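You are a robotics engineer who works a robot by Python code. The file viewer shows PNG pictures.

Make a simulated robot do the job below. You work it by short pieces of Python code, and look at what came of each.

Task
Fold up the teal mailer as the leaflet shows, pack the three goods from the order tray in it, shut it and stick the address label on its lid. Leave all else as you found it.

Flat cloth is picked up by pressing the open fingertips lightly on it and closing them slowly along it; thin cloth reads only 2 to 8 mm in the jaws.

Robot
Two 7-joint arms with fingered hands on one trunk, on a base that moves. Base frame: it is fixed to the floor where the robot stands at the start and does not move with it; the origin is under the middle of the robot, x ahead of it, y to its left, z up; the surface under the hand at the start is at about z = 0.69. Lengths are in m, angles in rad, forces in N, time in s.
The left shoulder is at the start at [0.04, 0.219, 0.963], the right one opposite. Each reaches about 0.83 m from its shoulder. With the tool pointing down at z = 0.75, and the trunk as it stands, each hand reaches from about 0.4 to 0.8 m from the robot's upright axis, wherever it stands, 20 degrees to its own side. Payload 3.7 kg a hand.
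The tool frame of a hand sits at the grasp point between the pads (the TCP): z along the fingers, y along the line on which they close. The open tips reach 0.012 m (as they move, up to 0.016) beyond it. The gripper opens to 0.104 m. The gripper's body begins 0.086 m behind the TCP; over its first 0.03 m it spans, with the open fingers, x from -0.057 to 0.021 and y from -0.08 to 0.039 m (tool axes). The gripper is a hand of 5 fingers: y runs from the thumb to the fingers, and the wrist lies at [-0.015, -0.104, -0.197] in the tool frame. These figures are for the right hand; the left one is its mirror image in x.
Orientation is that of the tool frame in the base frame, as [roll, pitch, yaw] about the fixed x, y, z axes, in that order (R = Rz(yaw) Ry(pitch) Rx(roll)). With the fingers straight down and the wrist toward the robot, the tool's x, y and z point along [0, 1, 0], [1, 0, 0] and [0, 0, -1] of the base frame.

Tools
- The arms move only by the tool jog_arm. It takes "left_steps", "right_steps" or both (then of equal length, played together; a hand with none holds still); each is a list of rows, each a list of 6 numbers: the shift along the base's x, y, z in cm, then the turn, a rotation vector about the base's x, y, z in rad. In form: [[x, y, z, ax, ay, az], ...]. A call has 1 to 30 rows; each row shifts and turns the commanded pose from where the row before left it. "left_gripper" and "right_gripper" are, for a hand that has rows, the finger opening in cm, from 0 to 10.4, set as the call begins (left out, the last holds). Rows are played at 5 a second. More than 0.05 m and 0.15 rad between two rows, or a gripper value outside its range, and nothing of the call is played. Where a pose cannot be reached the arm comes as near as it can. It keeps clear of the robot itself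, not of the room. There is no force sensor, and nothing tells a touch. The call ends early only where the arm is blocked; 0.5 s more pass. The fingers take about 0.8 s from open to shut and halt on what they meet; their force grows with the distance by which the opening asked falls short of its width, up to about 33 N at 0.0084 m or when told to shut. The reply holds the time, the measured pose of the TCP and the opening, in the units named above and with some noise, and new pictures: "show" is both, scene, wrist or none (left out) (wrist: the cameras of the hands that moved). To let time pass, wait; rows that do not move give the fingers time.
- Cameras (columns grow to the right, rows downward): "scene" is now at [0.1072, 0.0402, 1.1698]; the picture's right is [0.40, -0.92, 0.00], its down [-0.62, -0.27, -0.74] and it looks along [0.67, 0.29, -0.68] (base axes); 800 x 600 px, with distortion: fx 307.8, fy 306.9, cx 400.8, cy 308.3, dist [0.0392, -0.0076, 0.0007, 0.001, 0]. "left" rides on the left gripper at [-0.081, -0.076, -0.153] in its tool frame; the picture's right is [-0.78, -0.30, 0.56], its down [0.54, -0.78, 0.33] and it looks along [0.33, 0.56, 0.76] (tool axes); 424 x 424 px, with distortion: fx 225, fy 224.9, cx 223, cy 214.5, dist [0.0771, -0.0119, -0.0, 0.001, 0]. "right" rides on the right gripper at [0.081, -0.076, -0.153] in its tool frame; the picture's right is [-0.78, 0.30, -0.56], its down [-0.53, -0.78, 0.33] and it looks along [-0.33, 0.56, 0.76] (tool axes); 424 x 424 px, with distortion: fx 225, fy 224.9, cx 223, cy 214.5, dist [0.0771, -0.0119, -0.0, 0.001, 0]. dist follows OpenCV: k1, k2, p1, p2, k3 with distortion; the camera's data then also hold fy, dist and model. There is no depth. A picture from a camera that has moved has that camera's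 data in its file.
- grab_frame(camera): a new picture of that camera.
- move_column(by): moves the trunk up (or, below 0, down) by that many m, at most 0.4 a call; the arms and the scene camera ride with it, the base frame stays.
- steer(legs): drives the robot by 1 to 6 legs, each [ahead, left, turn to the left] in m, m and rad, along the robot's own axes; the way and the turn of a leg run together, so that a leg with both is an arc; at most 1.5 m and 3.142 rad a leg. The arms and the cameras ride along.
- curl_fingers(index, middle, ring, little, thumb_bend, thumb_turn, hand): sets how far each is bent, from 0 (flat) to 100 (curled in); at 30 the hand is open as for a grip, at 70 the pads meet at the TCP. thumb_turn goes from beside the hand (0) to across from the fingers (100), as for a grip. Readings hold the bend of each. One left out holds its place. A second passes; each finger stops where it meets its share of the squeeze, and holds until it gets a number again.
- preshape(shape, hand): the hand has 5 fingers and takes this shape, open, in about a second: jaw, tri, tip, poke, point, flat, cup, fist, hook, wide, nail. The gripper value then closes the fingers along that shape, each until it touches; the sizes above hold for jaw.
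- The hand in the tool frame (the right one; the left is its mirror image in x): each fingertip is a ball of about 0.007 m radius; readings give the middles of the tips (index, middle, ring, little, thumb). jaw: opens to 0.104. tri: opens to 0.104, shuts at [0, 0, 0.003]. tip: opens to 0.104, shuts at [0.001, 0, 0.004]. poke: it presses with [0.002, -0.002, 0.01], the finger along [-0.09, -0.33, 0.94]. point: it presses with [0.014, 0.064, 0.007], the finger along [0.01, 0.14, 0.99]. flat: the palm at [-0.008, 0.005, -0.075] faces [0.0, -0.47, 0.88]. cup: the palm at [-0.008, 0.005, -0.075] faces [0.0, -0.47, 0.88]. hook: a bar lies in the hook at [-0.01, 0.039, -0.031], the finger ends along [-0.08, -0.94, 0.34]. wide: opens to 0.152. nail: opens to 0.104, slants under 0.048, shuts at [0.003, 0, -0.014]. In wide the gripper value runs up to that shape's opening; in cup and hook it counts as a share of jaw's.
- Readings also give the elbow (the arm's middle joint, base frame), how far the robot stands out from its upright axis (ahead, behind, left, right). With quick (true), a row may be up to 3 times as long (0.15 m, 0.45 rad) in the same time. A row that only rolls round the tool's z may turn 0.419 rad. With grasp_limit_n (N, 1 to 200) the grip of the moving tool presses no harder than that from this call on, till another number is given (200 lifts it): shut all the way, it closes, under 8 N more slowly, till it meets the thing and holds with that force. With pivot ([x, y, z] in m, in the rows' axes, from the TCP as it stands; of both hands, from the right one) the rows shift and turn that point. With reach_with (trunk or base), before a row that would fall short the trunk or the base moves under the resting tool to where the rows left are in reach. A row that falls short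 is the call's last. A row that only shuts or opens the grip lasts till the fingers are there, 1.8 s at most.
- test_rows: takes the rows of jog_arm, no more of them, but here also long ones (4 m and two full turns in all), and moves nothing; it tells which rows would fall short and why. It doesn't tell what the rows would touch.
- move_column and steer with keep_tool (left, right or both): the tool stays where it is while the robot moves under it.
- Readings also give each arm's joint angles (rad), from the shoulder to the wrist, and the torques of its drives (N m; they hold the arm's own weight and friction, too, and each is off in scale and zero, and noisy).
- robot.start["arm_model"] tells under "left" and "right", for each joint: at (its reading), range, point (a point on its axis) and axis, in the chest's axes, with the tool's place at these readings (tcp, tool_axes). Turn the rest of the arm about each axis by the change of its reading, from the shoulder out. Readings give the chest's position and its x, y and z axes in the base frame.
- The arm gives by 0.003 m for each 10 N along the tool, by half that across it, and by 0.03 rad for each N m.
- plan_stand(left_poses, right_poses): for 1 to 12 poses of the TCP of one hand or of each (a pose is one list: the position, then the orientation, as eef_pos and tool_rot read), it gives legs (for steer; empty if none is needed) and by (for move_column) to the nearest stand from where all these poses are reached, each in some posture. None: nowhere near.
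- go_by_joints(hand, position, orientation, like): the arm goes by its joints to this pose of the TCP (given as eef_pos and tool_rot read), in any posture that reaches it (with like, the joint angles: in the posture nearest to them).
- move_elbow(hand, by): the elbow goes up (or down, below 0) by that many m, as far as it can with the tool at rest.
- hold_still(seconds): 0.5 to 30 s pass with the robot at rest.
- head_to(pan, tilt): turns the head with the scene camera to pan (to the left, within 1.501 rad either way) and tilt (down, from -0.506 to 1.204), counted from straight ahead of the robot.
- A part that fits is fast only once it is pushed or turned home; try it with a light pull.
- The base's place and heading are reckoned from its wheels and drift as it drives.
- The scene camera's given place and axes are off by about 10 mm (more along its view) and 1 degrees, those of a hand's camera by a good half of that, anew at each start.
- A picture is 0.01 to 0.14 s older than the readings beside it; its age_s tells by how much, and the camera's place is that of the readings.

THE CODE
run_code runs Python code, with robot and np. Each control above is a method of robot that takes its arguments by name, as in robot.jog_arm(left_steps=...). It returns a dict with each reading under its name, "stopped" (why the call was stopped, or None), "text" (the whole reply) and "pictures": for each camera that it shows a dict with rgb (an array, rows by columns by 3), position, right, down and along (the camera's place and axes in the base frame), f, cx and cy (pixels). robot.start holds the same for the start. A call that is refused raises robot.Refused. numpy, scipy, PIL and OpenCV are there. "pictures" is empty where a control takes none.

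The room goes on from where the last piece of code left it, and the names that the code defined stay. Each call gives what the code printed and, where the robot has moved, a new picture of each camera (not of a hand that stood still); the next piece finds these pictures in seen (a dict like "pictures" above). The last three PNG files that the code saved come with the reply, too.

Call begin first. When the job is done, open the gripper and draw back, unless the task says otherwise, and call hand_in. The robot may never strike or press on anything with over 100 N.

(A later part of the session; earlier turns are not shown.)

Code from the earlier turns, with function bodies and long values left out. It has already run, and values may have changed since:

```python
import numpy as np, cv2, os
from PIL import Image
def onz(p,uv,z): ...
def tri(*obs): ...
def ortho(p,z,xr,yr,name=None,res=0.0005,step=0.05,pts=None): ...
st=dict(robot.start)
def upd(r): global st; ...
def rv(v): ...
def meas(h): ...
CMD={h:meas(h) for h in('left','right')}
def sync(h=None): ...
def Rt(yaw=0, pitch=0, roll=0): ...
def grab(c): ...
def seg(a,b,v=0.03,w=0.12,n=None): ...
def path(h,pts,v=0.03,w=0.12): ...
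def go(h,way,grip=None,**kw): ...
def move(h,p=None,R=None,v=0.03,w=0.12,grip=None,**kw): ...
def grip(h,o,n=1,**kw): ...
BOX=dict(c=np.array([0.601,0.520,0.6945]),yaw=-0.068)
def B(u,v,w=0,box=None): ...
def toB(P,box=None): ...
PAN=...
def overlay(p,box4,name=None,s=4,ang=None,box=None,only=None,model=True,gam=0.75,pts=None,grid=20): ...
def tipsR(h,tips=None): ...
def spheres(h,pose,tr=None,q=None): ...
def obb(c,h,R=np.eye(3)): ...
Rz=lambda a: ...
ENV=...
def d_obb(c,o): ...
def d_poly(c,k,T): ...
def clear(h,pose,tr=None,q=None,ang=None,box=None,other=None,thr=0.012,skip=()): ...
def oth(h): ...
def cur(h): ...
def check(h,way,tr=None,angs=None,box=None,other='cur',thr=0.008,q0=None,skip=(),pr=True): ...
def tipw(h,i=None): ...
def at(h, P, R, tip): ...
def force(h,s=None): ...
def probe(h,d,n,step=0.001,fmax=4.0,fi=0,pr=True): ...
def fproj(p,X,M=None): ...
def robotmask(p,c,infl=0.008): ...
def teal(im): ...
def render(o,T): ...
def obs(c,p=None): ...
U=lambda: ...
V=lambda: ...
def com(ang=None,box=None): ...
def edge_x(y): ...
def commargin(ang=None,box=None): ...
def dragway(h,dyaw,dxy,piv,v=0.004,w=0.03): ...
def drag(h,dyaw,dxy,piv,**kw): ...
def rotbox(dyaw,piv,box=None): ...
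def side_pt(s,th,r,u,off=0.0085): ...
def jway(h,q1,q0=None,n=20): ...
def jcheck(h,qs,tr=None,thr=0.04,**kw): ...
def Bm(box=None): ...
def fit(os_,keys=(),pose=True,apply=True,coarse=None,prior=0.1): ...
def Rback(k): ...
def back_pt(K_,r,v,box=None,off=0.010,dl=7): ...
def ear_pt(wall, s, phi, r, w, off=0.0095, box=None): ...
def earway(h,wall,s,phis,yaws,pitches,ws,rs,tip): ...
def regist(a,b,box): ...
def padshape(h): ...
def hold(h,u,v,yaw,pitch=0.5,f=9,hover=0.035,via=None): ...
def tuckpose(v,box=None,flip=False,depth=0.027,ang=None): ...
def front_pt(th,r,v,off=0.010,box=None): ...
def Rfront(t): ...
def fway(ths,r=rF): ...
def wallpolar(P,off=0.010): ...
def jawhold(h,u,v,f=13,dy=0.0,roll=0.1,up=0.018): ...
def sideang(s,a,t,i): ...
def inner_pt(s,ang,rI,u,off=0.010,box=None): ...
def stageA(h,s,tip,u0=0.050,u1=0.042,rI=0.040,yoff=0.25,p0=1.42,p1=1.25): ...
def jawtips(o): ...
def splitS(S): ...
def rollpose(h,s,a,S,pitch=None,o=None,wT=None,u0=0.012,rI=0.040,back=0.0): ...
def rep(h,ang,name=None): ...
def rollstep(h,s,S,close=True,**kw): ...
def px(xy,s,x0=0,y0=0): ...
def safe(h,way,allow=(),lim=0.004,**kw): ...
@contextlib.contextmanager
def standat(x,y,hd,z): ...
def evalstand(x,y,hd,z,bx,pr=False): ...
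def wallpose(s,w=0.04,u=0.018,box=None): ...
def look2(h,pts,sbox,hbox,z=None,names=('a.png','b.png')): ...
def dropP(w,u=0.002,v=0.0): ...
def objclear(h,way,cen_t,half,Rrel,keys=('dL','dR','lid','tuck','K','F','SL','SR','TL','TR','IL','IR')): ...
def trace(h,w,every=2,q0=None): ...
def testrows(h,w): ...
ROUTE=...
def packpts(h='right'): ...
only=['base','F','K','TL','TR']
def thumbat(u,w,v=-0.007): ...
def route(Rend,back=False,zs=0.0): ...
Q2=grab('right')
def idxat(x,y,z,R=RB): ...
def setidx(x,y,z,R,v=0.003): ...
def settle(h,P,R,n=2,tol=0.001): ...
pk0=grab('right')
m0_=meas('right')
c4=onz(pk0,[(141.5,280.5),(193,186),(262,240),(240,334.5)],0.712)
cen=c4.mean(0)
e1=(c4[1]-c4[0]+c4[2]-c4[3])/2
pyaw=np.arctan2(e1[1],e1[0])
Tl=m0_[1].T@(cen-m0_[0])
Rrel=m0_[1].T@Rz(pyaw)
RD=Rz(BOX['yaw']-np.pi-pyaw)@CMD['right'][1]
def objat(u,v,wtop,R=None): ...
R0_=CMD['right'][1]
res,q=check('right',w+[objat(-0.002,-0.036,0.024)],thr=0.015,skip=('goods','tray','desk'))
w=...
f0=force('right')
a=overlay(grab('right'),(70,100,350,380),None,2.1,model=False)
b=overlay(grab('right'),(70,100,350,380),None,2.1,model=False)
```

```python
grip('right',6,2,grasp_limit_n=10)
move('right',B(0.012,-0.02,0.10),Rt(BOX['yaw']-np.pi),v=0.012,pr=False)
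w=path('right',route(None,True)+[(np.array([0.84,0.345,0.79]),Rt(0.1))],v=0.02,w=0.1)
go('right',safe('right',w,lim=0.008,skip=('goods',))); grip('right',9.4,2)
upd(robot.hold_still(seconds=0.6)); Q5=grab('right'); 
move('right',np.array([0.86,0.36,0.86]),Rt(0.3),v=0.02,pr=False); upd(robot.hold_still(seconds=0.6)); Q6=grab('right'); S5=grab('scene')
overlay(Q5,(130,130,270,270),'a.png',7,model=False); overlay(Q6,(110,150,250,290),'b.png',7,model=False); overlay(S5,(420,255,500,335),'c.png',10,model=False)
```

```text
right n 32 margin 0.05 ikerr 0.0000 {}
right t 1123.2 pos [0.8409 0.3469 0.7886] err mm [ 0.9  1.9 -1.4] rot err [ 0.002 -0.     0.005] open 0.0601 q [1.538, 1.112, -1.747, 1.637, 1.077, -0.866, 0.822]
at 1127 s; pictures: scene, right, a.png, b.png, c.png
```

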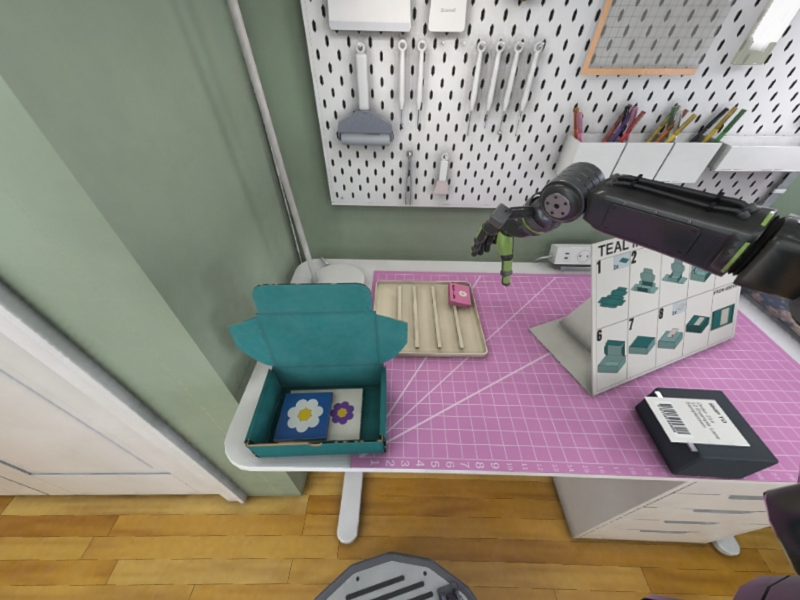

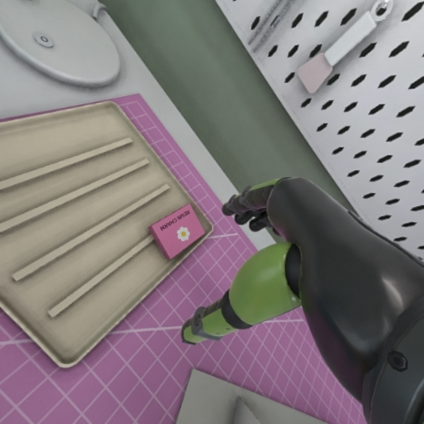

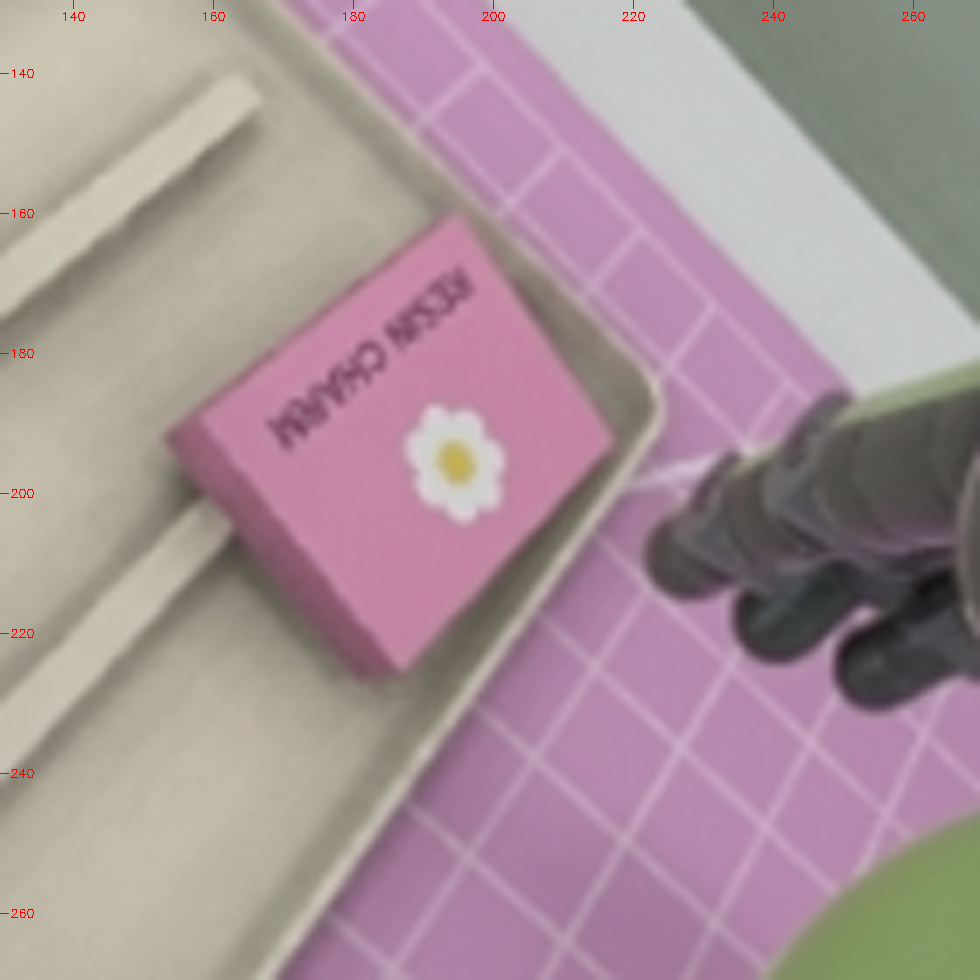

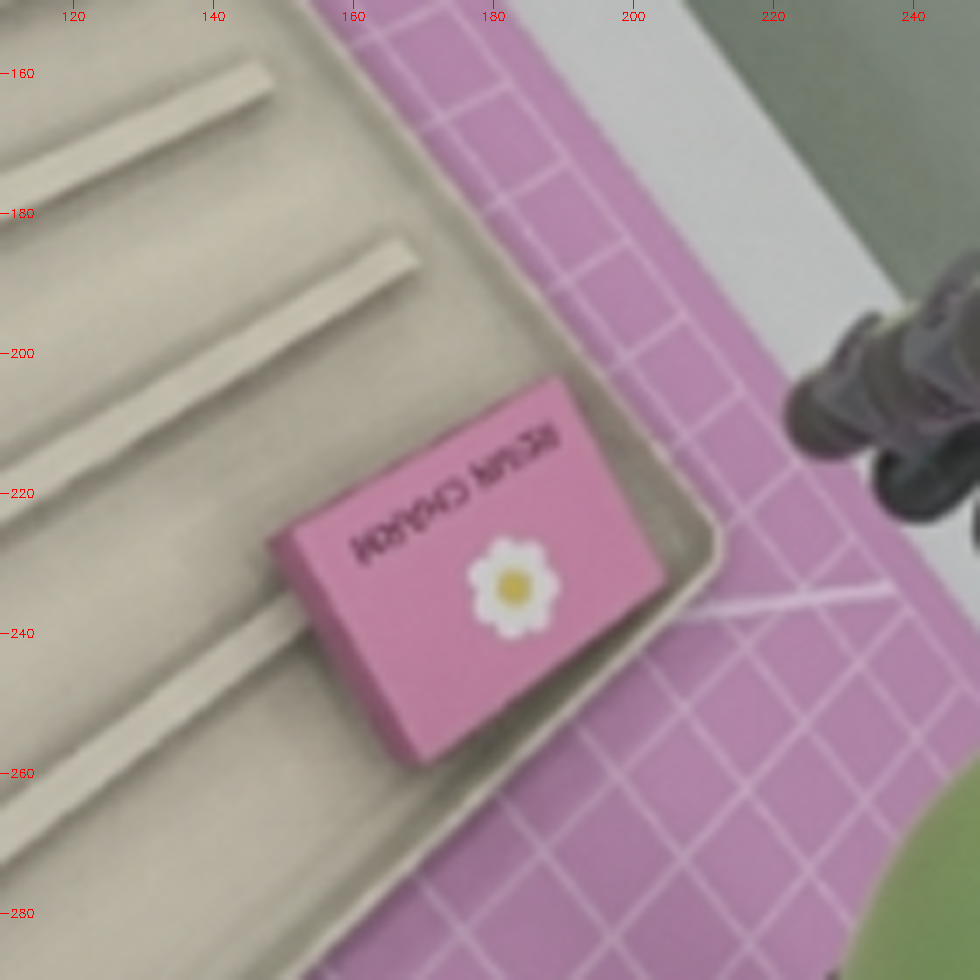

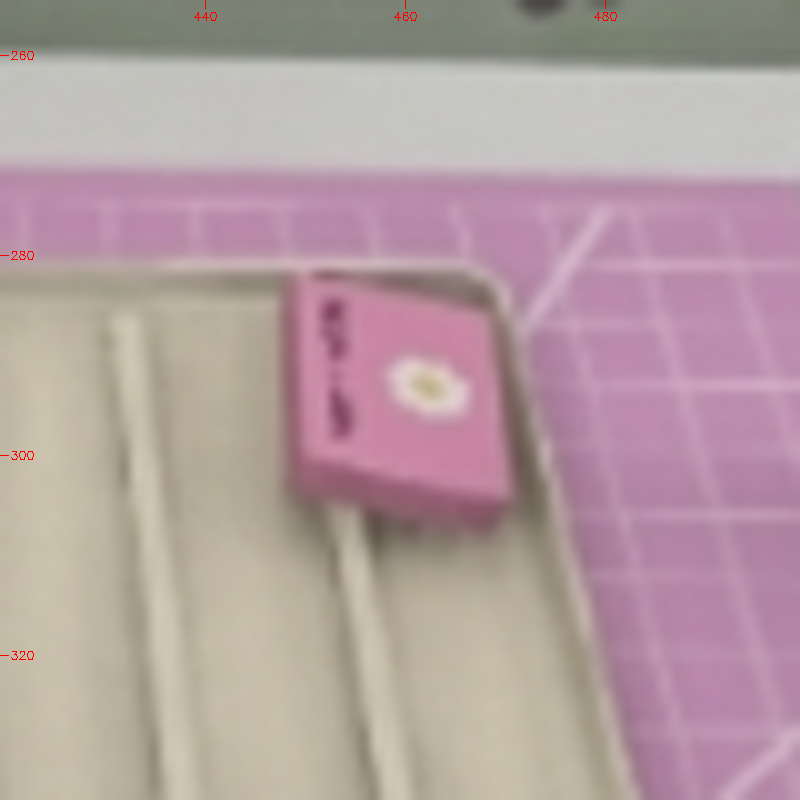

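```python
A5=[(200,412),(458,212),(614,440),(402,673)]; A6=[(292,529),(556,373),(667,578),(424,765)]; A7=[(308,458),(305,272),(494,314),(512,496)]
P4=[]
for a,b,c in zip(A5,A6,A7):
    X,e=tri((Q5,px(a,7,130,130)),(Q6,px(b,7,110,150)),(S5,px(c,10,420,255))); P4.append(X); print(np.round(X,4),np.round(np.array(e)*1000,1))
P4=np.array(P4)
zz=[0.7205,0.7205,0.711,0.711]
P4b=np.array([(onz(Q5,[px(a,7,130,130)],z)[0]+onz(Q6,[px(b,7,110,150)],z)[0])/2 for a,b,z in zip(A5,A6,zz)]); print(np.round(P4b,4))
print('rim',onz(Q6,[px(x,7,110,150) for x in((600,395),(690,510),(600,680))],0.7055))
for P in(P4,P4b):
    e1=(P[1]-P[0]+P[2]-P[3])/2; e2=(P[0]-P[3]+P[1]-P[2])/2; print(P.mean(0),np.linalg.norm(e1),np.linalg.norm(e2),np.arctan2(e1[1],e1[0]),np.arcsin(e2[2]/np.linalg.norm(e2)))
```

```text
[0.9005 0.4228 0.7225] [1.  0.1 1.1]
[0.9693 0.4109 0.7255] [0.4 0.8 1.1]
[0.9632 0.3588 0.7127] [0.6 0.3 0.6]
[0.8893 0.3713 0.716 ] [0.1 0.4 0.3]
[[0.902  0.4232 0.7205]
 [0.9738 0.4111 0.7205]
 [0.9646 0.3587 0.711 ]
 [0.8917 0.3702 0.711 ]]
rim [[0.9894 0.3998 0.7055]
 [0.9865 0.3643 0.7055]
 [0.9366 0.3532 0.7055]]
[0.9306 0.3909 0.7192] 0.07240955039284826 0.053377458964041474 -0.1697687544391786 0.18091862166754308
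[0.933  0.3908 0.7157] 0.07332825604899751 0.05442215030608841 -0.1623637898180076 0.17546018548120396
at 1127 s; pictures: none, as the robot has not moved
```

```python
grip('right',8.3,2,grasp_limit_n=10)
RP=Rt(-0.166,0.02,0.03); PP_=np.array([0.932,0.3915,0.7135])
w=path('right',[(PP_+[0,0,0.06],RP),(PP_+[0,0,0.024],RP)],v=0.015)
res,q=check('right',w+[(PP_,RP)],thr=0.05,skip=('goods','tray','desk')); print(np.round(q,2))
go('right',safe('right',w,skip=('goods','tray','desk'),lim=0.015,pr=False))
settle('right',PP_+[0,0,0.02],RP); print(np.round(tipw('right'),4))
Q7=grab('right'); t=tipw('right')[[0,1,2,4]]; t2=t.copy(); t2[:,2]=0.717; overlay(Q7,(140,170,340,370),'a.png',5,model=False,pts=np.r_[t2,P4b])
off=CMD['right'][0]-meas('right')[0]
move('right',PP_+off+[0,0,0.002],v=0.003); print(np.round(tipw('right'),4),force('right'))
```

```text
right n 12 margin 0.91 ikerr 0.0000 {}
[ 1.23  0.71 -1.45  1.12  0.83 -0.91  1.01]
right t 1130.4 pos [0.9316 0.3938 0.737 ] err mm [-0.4  2.3 -0.5] rot err [-0.003 -0.001  0.004] open 0.085 q [1.454, 0.724, -1.796, 1.161, 1.005, -0.834, 1.11]
[[0.9812 0.389  0.7293]
 [0.9788 0.3721 0.7288]
 [0.9771 0.3566 0.7324]
 [0.9742 0.3396 0.7466]
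 [0.8839 0.3989 0.7281]]
right t 1134.5 pos [0.9332 0.3907 0.7152] err mm [ 1.7  1.4 -1.8] rot err [-0.003 -0.     0.004] open 0.085 q [1.412, 0.71, -1.791, 1.124, 0.986, -0.798, 1.115]
[[0.9824 0.389  0.7123]
 [0.98   0.3721 0.7118]
 [0.9783 0.3566 0.7154]
 [0.9754 0.3396 0.7296]
 [0.8851 0.3989 0.7111]] [-10.0987  -2.4882  30.1915]
at 1134 s; pictures: scene, right, a.png
```

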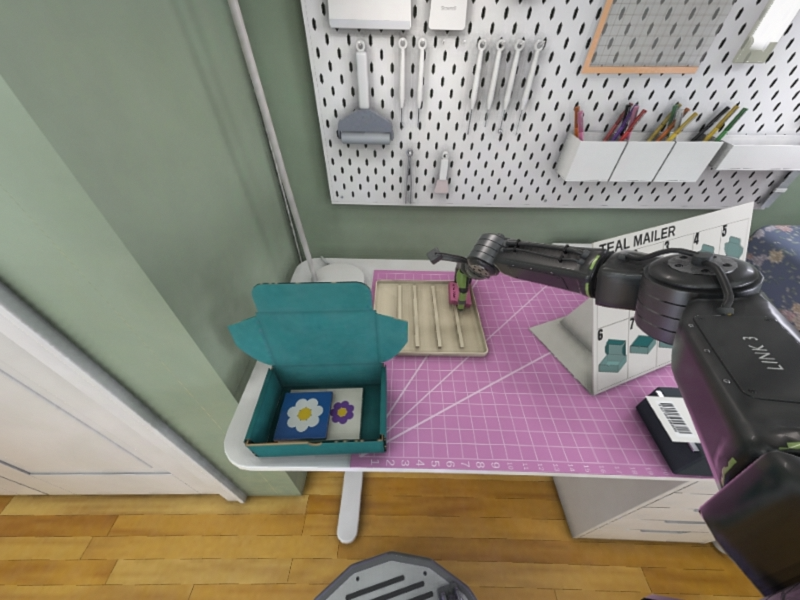

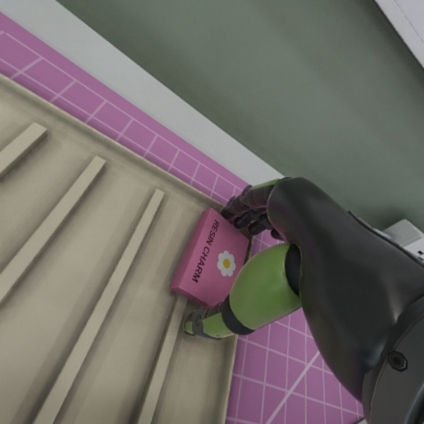

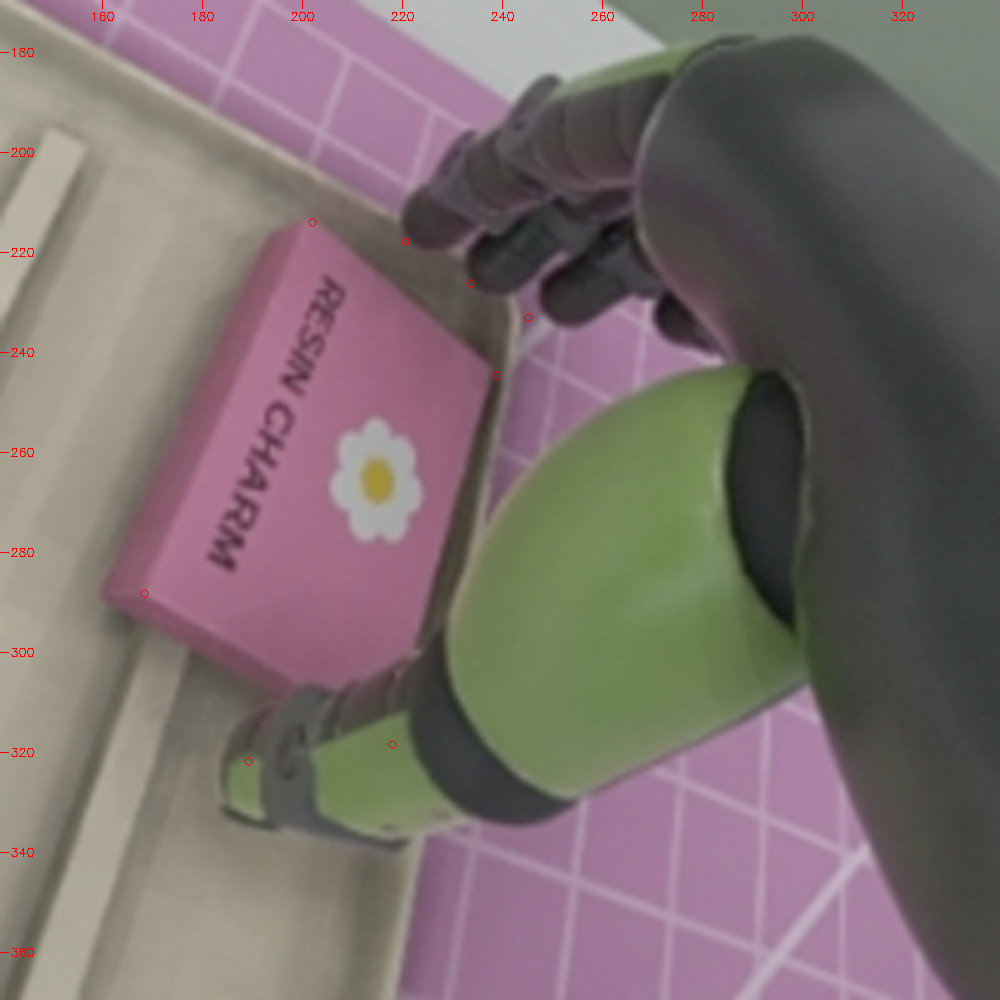

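```python
move('right',CMD['right'][0]+[-0.002,0.001,-0.002],pr=False)
grip('right',5.5,5,grasp_limit_n=10); print(st['right_opening'],np.round(tipw('right'),4),st['right_bend'])
pk0=grab('right'); m0_=meas('right')
move('right',CMD['right'][0]+[0,0,0.03],v=0.004); upd(robot.hold_still(seconds=1.0)); print(st['right_opening'])
pk1=grab('right')
a=overlay(pk0,(130,170,300,360),None,3.4,model=False); b=overlay(pk1,(130,170,300,360),None,3.4,model=False); Image.fromarray(np.hstack([a,b])).save('a.png')
S6=grab('scene'); overlay(S6,(240,360,400,460),'b.png',6,model=False)
```

```text
0.0697 [[0.9737 0.3909 0.7108]
 [0.97   0.3741 0.7097]
 [0.968  0.3575 0.7134]
 [0.9614 0.3445 0.7249]
 [0.8881 0.3988 0.7086]] [43.0, 43.0, 43.0, 48.0, 43.0, 99.0]
right t 1138.8 pos [0.9291 0.3919 0.7429] err mm [-0.4  1.6 -2.1] rot err [-0.002  0.003  0.005] open 0.0697 q [1.449, 0.74, -1.775, 1.18, 0.995, -0.846, 1.107]
0.0697
at 1140 s; pictures: scene, right, a.png, b.png
```

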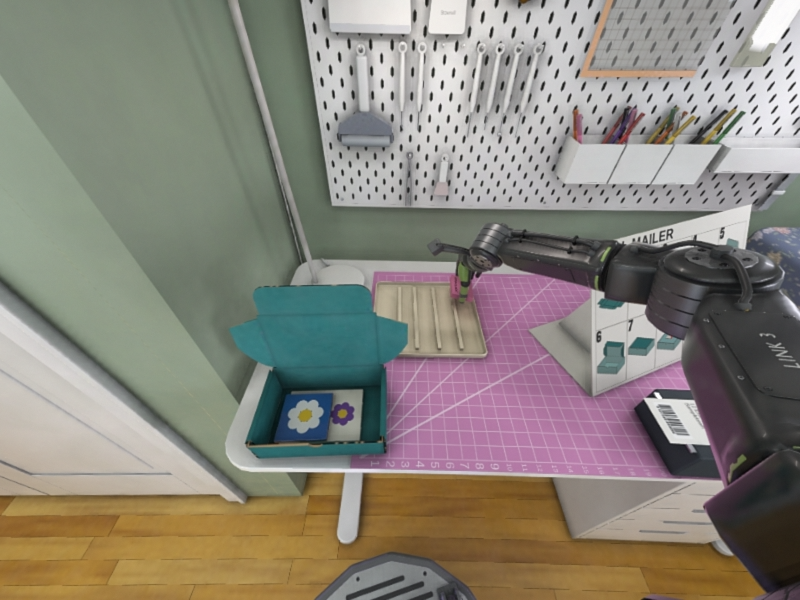

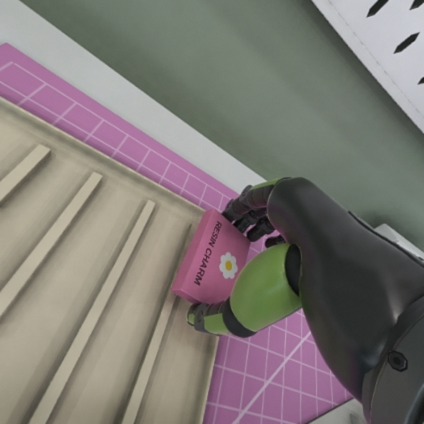

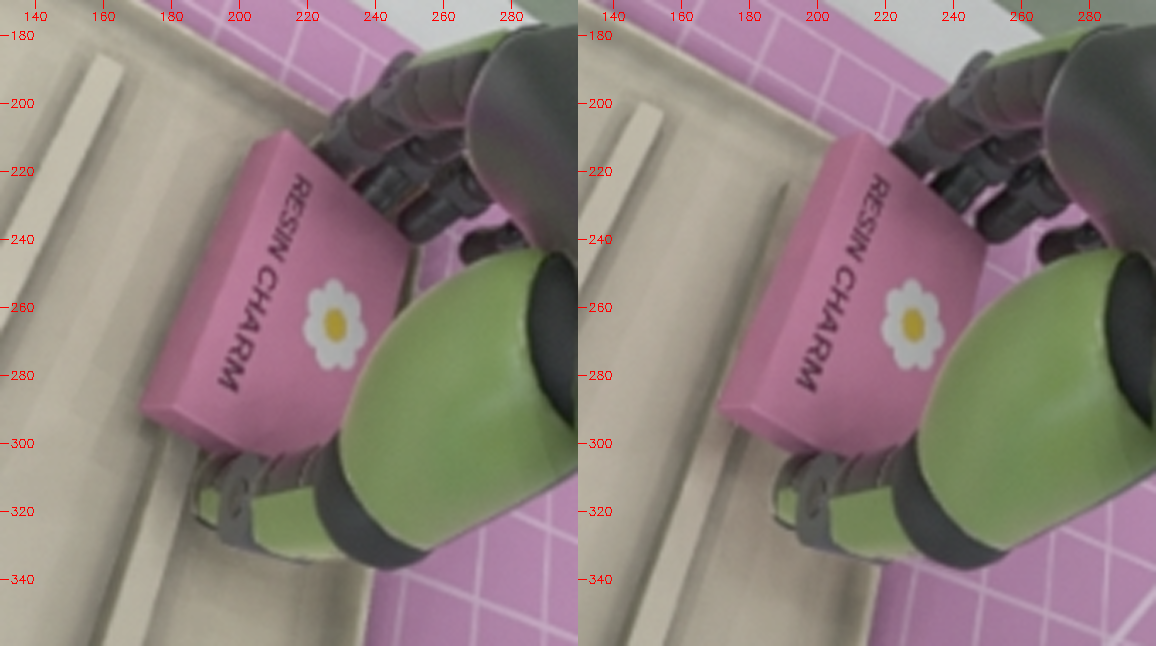

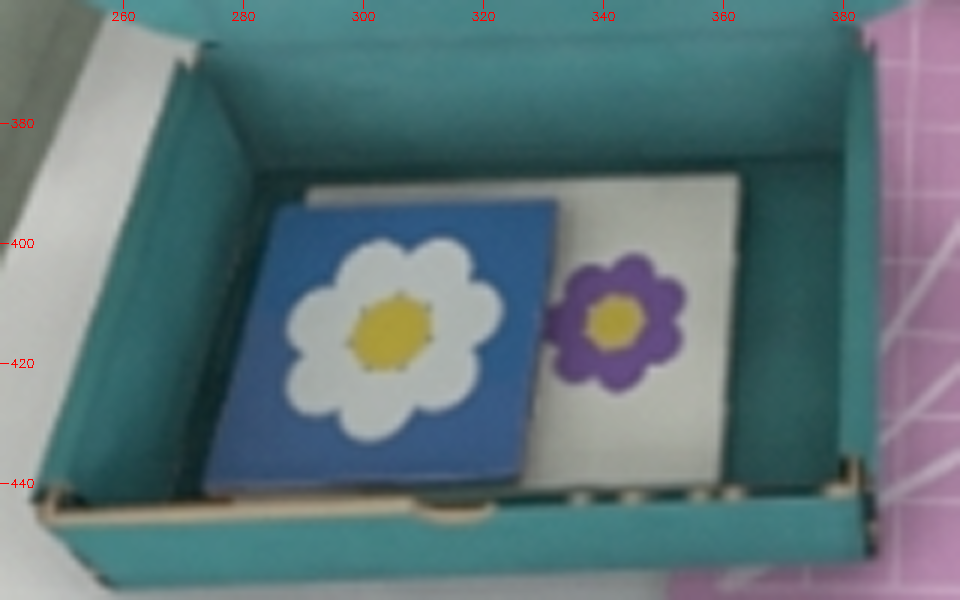

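```python
print('coaster',np.round(toB(onz(S6,[px(x,6,240,360) for x in((277,207),(557,199),(521,470),(207,484))],0.710))*1000,1))
cen=np.array([0.931,0.3912,0.717]); Tl=m0_[1].T@(cen-m0_[0]); Robj=Rz(-0.166)@rv([0.18,0,0]); Rrel=m0_[1].T@Robj
RD=Rz(BOX['yaw']-np.pi)@Rrel.T; print(np.round(RD,2))
R0_=CMD['right'][1]; R1_=Rt(-0.09,0.02,-0.03)
w=path('right',[(CMD['right'][0]+[-0.02,0.0,0.04],R0_)]+[(p,Rz(a)@R1_) for p,a in ROUTE[:3]]+[(np.array([0.60,0.64,0.82]),Rz(0.3)@R1_),objat(0.010,0.039,0.10),objat(-0.001,0.039,0.075)],v=0.016,w=0.08)
print(objclear('right',w,Tl+[0,0,0.008],np.array([0.037,0.027,0.008]),Rrel))
res,q=check('right',w+[objat(-0.001,0.039,0.024)],thr=0.015,skip=('goods','tray','desk')); print(np.round(q,2))
go('right',safe('right',w,lim=0.004,skip=('goods','tray','desk'),pr=False))
f0=force('right')
for w_ in(0.05,0.034,0.027):
    go('right',seg(CMD['right'],objat(-0.001,0.039,w_),v=0.005),pr=False); print(w_,np.round(force('right')-f0,1),np.round(toB(tipw('right'))[[0,1,4]]*1000,1).tolist(),st['right_opening'])
overlay(grab('right'),(0,40,400,424),'a.png',2.5,only=only)
```

```text
coaster [[-43.2 -82.7  15. ]
 [-42.8   6.2  15. ]
 [ 44.3   6.3  15. ]
 [ 44.4 -82.4  15. ]]
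[[ 0.03  1.    0.02]
 [ 0.99 -0.03 -0.15]
 [-0.15  0.02 -0.99]]
{}
right n 43 margin 0.03 ikerr 0.0000 {'mid~K': (3, 42), 'mid~lid': (5, 42), 'thbT~base': (7, 42), 'idxT~base': (8, 42), 'midT~K': (9, 42), 'midT~base': (10, 42), 'idx~K': (10, 42), 'ring~K': (11, 42), 'ring~lid': (11, 42), 'idxT~K': (12, 42), 'idx~lid': (12, 42), 'ringT~K': (13, 42), 'midT~lid': (13, 41), 'litT~IL': (14, 42)}
[ 1.46  0.12 -1.97  1.88  0.81 -1.67  2.06]
right t 1149.2 pos [0.6251 0.67   0.7658] err mm [ 0.2  3.8 -0.5] rot err [-0.006 -0.003  0.003] open 0.072 q [1.531, 0.148, -1.838, 1.955, 0.897, -1.765, 1.995]
0.05 [ 1.6  0.5 -3.5] [[-43.2, 30.7, 40.2], [-44.0, 47.7, 42.7], [42.4, 37.6, 41.0]] 0.0719
0.034 [ 2.6  0.8 -4. ] [[-43.0, 32.2, 24.1], [-43.9, 49.2, 26.5], [42.5, 39.4, 25.0]] 0.072
0.027 [ 1.8  0.9 -4.8] [[-42.4, 30.5, 18.4], [-43.2, 47.6, 20.8], [42.9, 38.4, 18.8]] 0.0716
at 1153 s; pictures: scene, right, a.png
```

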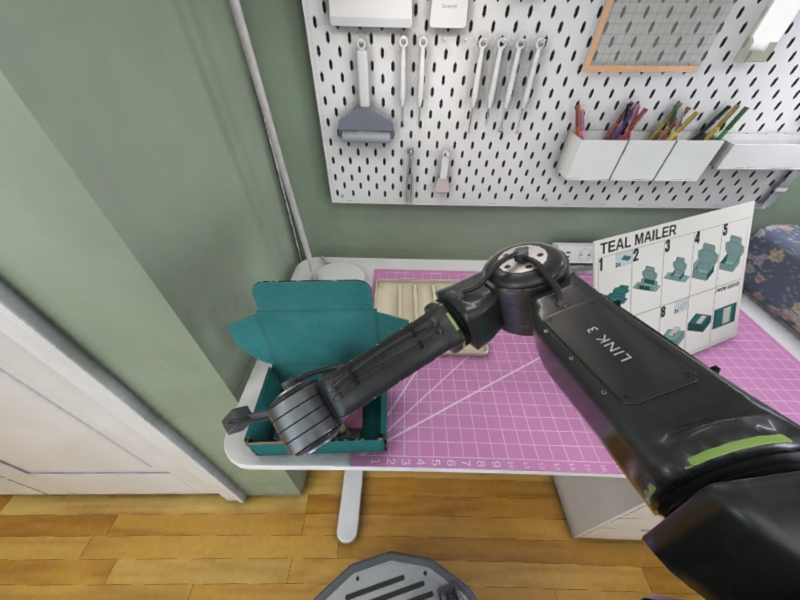

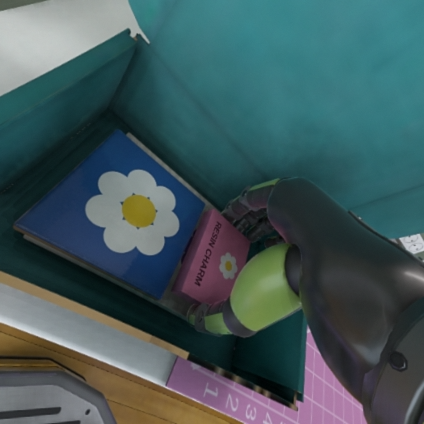

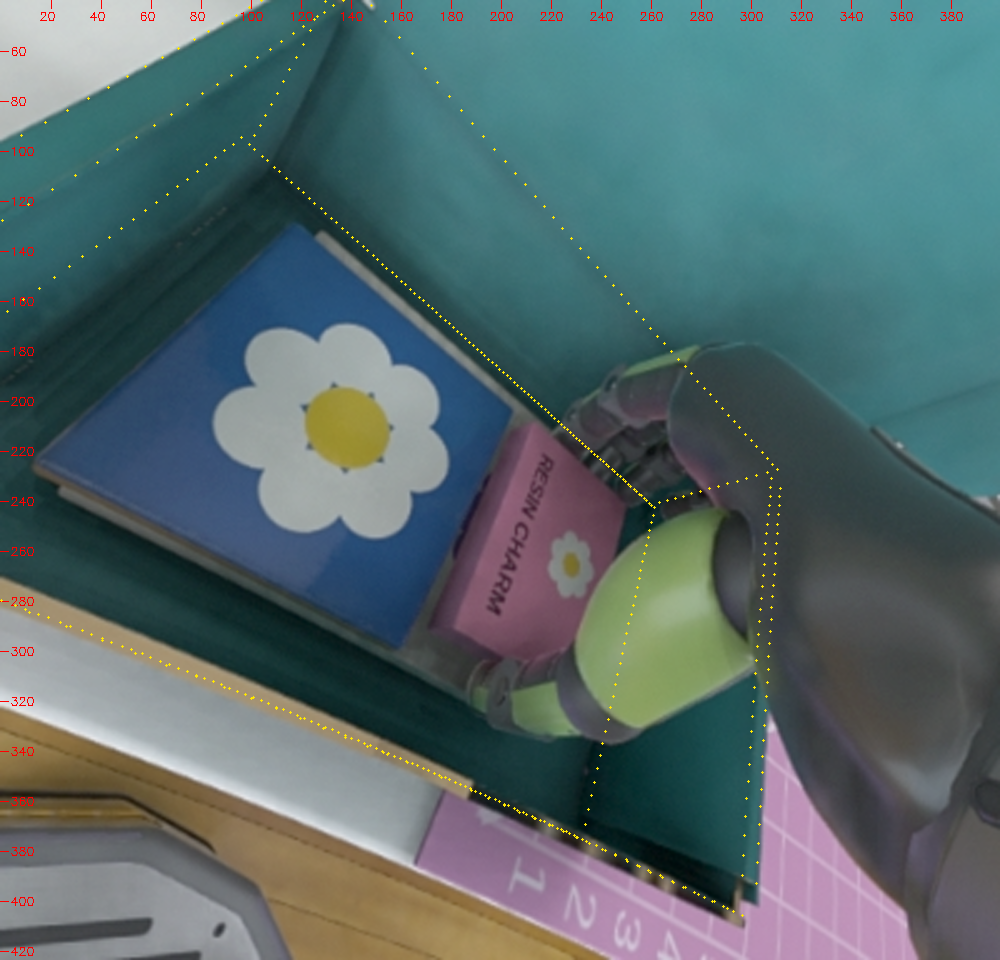

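```python
move('right',CMD['right'][0]+[0,0,-0.003],v=0.002,pr=False)
grip('right',8.3,3); upd(robot.hold_still(seconds=0.5))
move('right',CMD['right'][0]+U()*0.002+[0,0,0.03],v=0.005,pr=False); upd(robot.hold_still(seconds=0.5))
overlay(grab('right'),(0,60,350,400),'a.png',2.6,model=False)
grip('right',3,2)
move('right',B(0.012,0.03,0.10),Rt(BOX['yaw']-np.pi),v=0.012,pr=False)
rr=route(None,True)
w=path('right',rr[1:3]+[(np.array([0.70,0.46,0.79]),Rt(-0.1))],v=0.02,w=0.1)
go('right',safe('right',w,lim=0.008)); grip('right',0.5,2); upd(robot.hold_still(seconds=0.5))
Q8=grab('right'); S8=grab('scene')
a=ortho(Q2,0.7055,(0.73,1.06),(0.32,0.64),None,res=0.0005); b=ortho(Q8,0.7055,(0.73,1.06),(0.32,0.64),None,res=0.0005)
Image.fromarray(np.hstack([a,b])).save('b.png'); print(tipsR('right'))
```

```text
right n 22 margin 0.05 ikerr 0.0000 {}
right t 1166.4 pos [0.7034 0.4628 0.7865] err mm [ 3.4  2.8 -3.5] rot err [ 0.001 -0.005  0.005] open 0.0302 q [1.602, 0.984, -1.862, 2.218, 0.756, -1.367, 1.672]
[[ 0.0062  0.009   0.0046]
 [-0.0095  0.01    0.0051]
 [-0.027   0.0106  0.0018]
 [-0.0419  0.0117 -0.0125]
 [ 0.0003 -0.0093  0.0032]]
at 1168 s; pictures: scene, right, a.png, b.png
```

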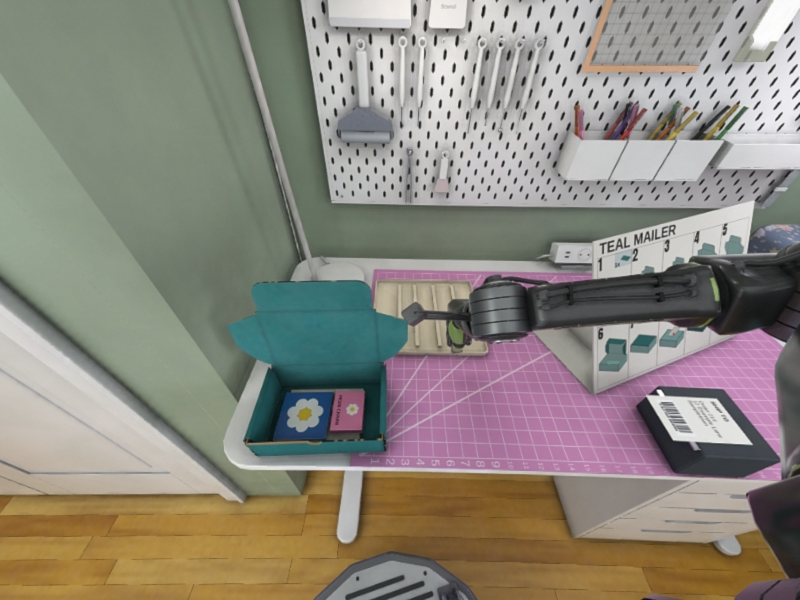

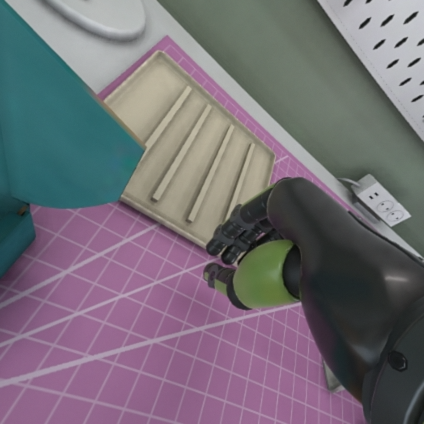

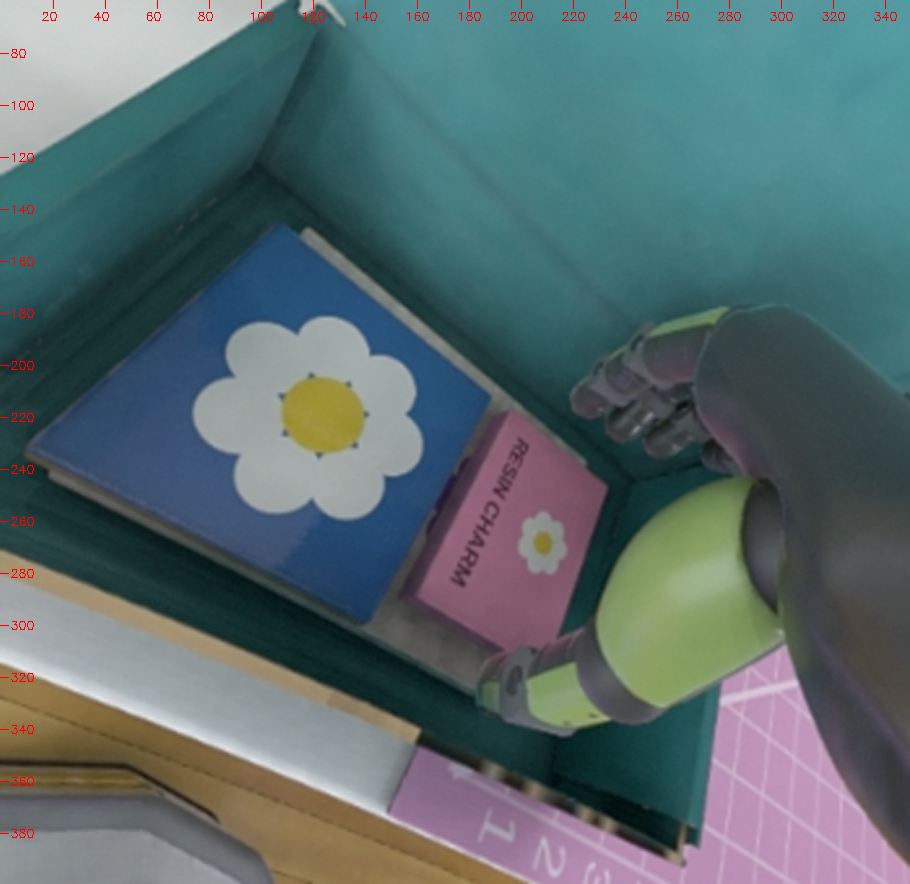

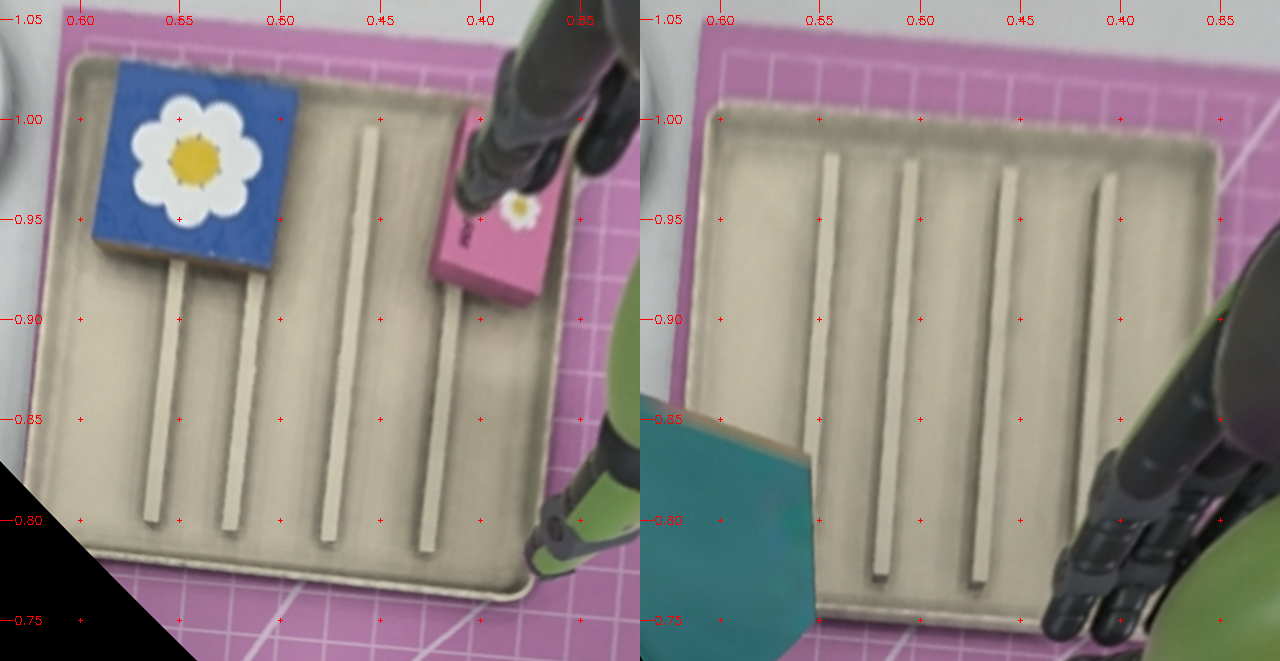

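```python
TC=tipsR('right'); RTp=Rt(0.05,0.18,0.0)
def midat(x,z,y=0.498): return at('right',[x,y,z],RTp,TC[1])
w=path('right',[midat(0.730,0.735),midat(0.733,0.7035)],v=0.012)+seg(midat(0.733,0.7035),midat(0.7635,0.7035),v=0.003)
res,q=check('right',w,thr=0.03,skip=('goods','tray','desk')); print(np.round(q,2)); testrows('right',w)
go('right',safe('right',w,lim=0.008,skip=('goods','tray','desk'),pr=False)); print(np.round(tipw('right'),4))
w=path('right',[midat(0.75,0.71),(np.array([0.70,0.45,0.79]),Rt(-0.1))],v=0.015); go('right',safe('right',w,lim=0.008,skip=('goods','tray','desk')))
upd(robot.hold_still(seconds=0.5)); Q8=grab('right')
b=ortho(Q8,0.7055,(0.73,1.06),(0.32,0.64),None,res=0.0005); Image.fromarray(np.hstack([a,b])).save('a.png')
```

```text
right n 21 margin 0.29 ikerr 0.0000 {'palm~dL': (23, 7)}
[ 0.94  0.83 -1.38  1.99  0.25 -1.29  1.43]
every row is in reach
right t 1173.1 pos [0.7516 0.51   0.7073] err mm [-0.7  3.   0.6] rot err [-0.001 -0.001  0.002] open 0.0068 q [1.412, 0.794, -1.962, 1.988, 0.346, -1.189, 1.778]
[[0.7609 0.5167 0.7044]
 [0.7636 0.5001 0.7058]
 [0.7637 0.4836 0.7075]
 [0.763  0.4687 0.7217]
 [0.743  0.5098 0.7025]]
right n 8 margin 0.27 ikerr 0.0000 {}
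right t 1175.1 pos [0.7007 0.4529 0.7885] err mm [ 0.7  2.9 -1.5] rot err [0.001 0.    0.008] open 0.0072 q [1.642, 1.019, -1.895, 2.238, 0.773, -1.346, 1.658]
at 1176 s; pictures: scene, right, a.png
```

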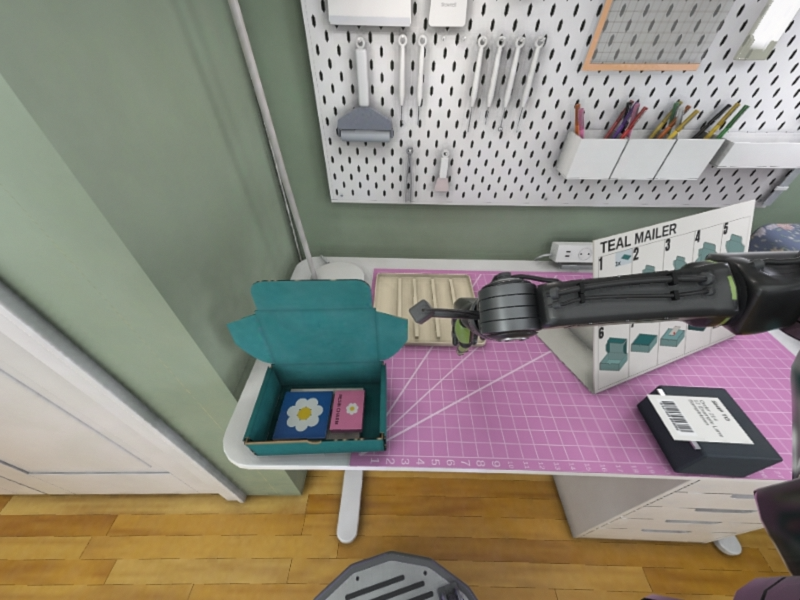

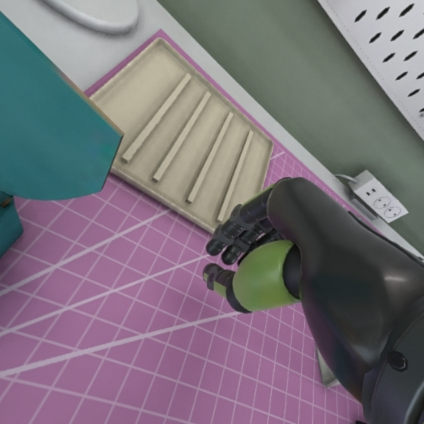

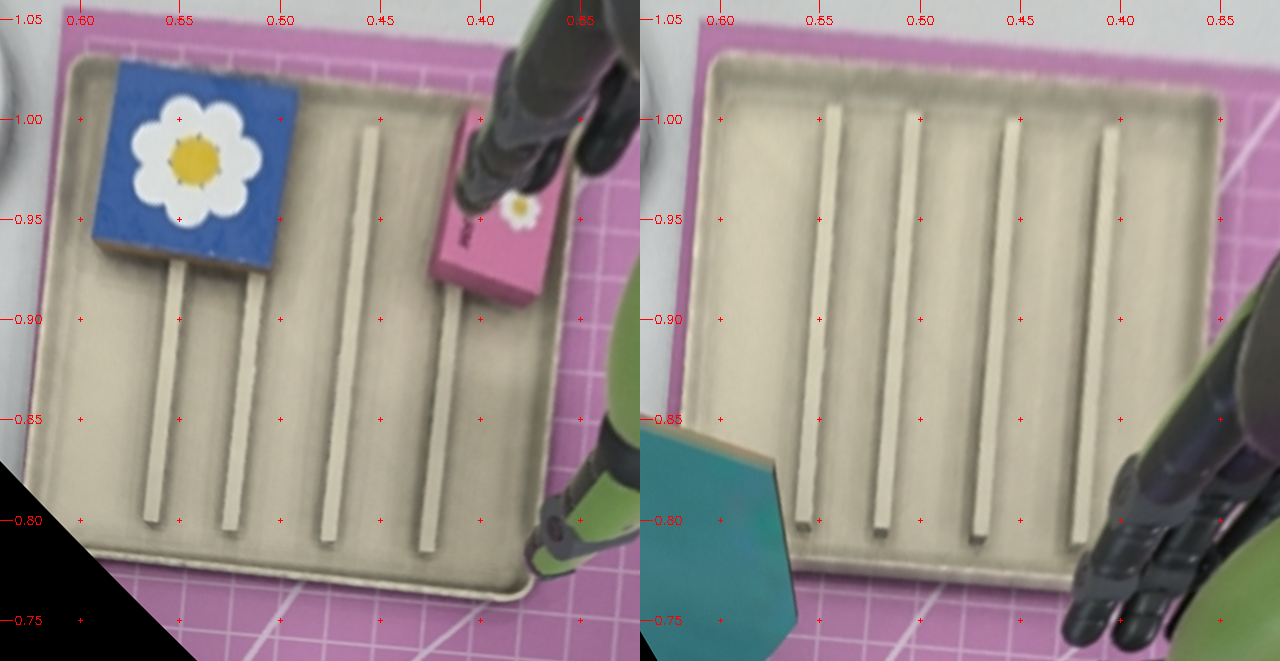

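```python
move('right',np.array([0.69,0.42,0.90]),Rt(0.5),v=0.02,pr=False)
upd(robot.move_column(by=0.055)); sync()
x,y,hd=st['robot x, y, heading']; d=Rz(-hd)@np.array([0.10-x,0.56-y,0])
upd(robot.steer(legs=[[float(d[0]),float(d[1]),0],[0,0,float(-0.075-hd)]])); sync()
upd(robot.head_to(pan=0,tilt=0.85)); upd(robot.hold_still(seconds=0.6))
print(st['robot x, y, heading'],st['chest position'],CMD['right'][0],CMD['left'][0])
ENV.pop('goods',None)
os_=[obs(c) for c in('scene','left','right')]; fit(os_,['K'],coarse=True)
overlay(os_[0]['p'],(220,220,480,420),'a.png',4); print({k:PAN[k] for k in('lid','tuck','dL','F','K')})
```

```text
[0.0981, 0.558, -0.091] [0.1001, 0.5584, 1.1044] [0.5006 0.2602 0.9524] [0.4162 0.8764 0.982 ]
fit 7331->6544 c [0.6277 0.7008 0.695 ] yaw 3.108 {'K': 86.1}
{'lid': ('K', (-0.131, 0), (-1, 0), [(-0.131, 0.0985), (-0.2605, 0.0985), (-0.2605, -0.0985), (-0.131, -0.0985)]), 'tuck': ('lid', (-0.2605, 0), (-1, 0), [(-0.2605, 0.093), (-0.299, 0.093), (-0.312, 0.088), (-0.318, 0.074), (-0.318, -0.074), (-0.312, -0.088), (-0.299, -0.093), (-0.2605, -0.093)]), 'dL': ('lid', (0, 0.0985), (0, 1), [(-0.133, 0.0985), (-0.136, 0.112), (-0.146, 0.125), (-0.187, 0.1515), (-0.234, 0.1515), (-0.254, 0.0985)]), 'F': ('base', (0.0672, 0), (1, 0), [(0.0672, 0.105), (0.1295, 0.105), (0.1295, 0.01), (0.1225, 0.007), (0.12, 0), (0.1225, -0.007), (0.1295, -0.01), (0.1295, -0.105), (0.0672, -0.105)]), 'K': ('base', (-0.0672, 0), (-1, 0), [(-0.0672, 0.105), (-0.131, 0.105), (-0.131, -0.105), (-0.0672, -0.105)])}
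at 1183 s; pictures: scene, right, left, a.png
```

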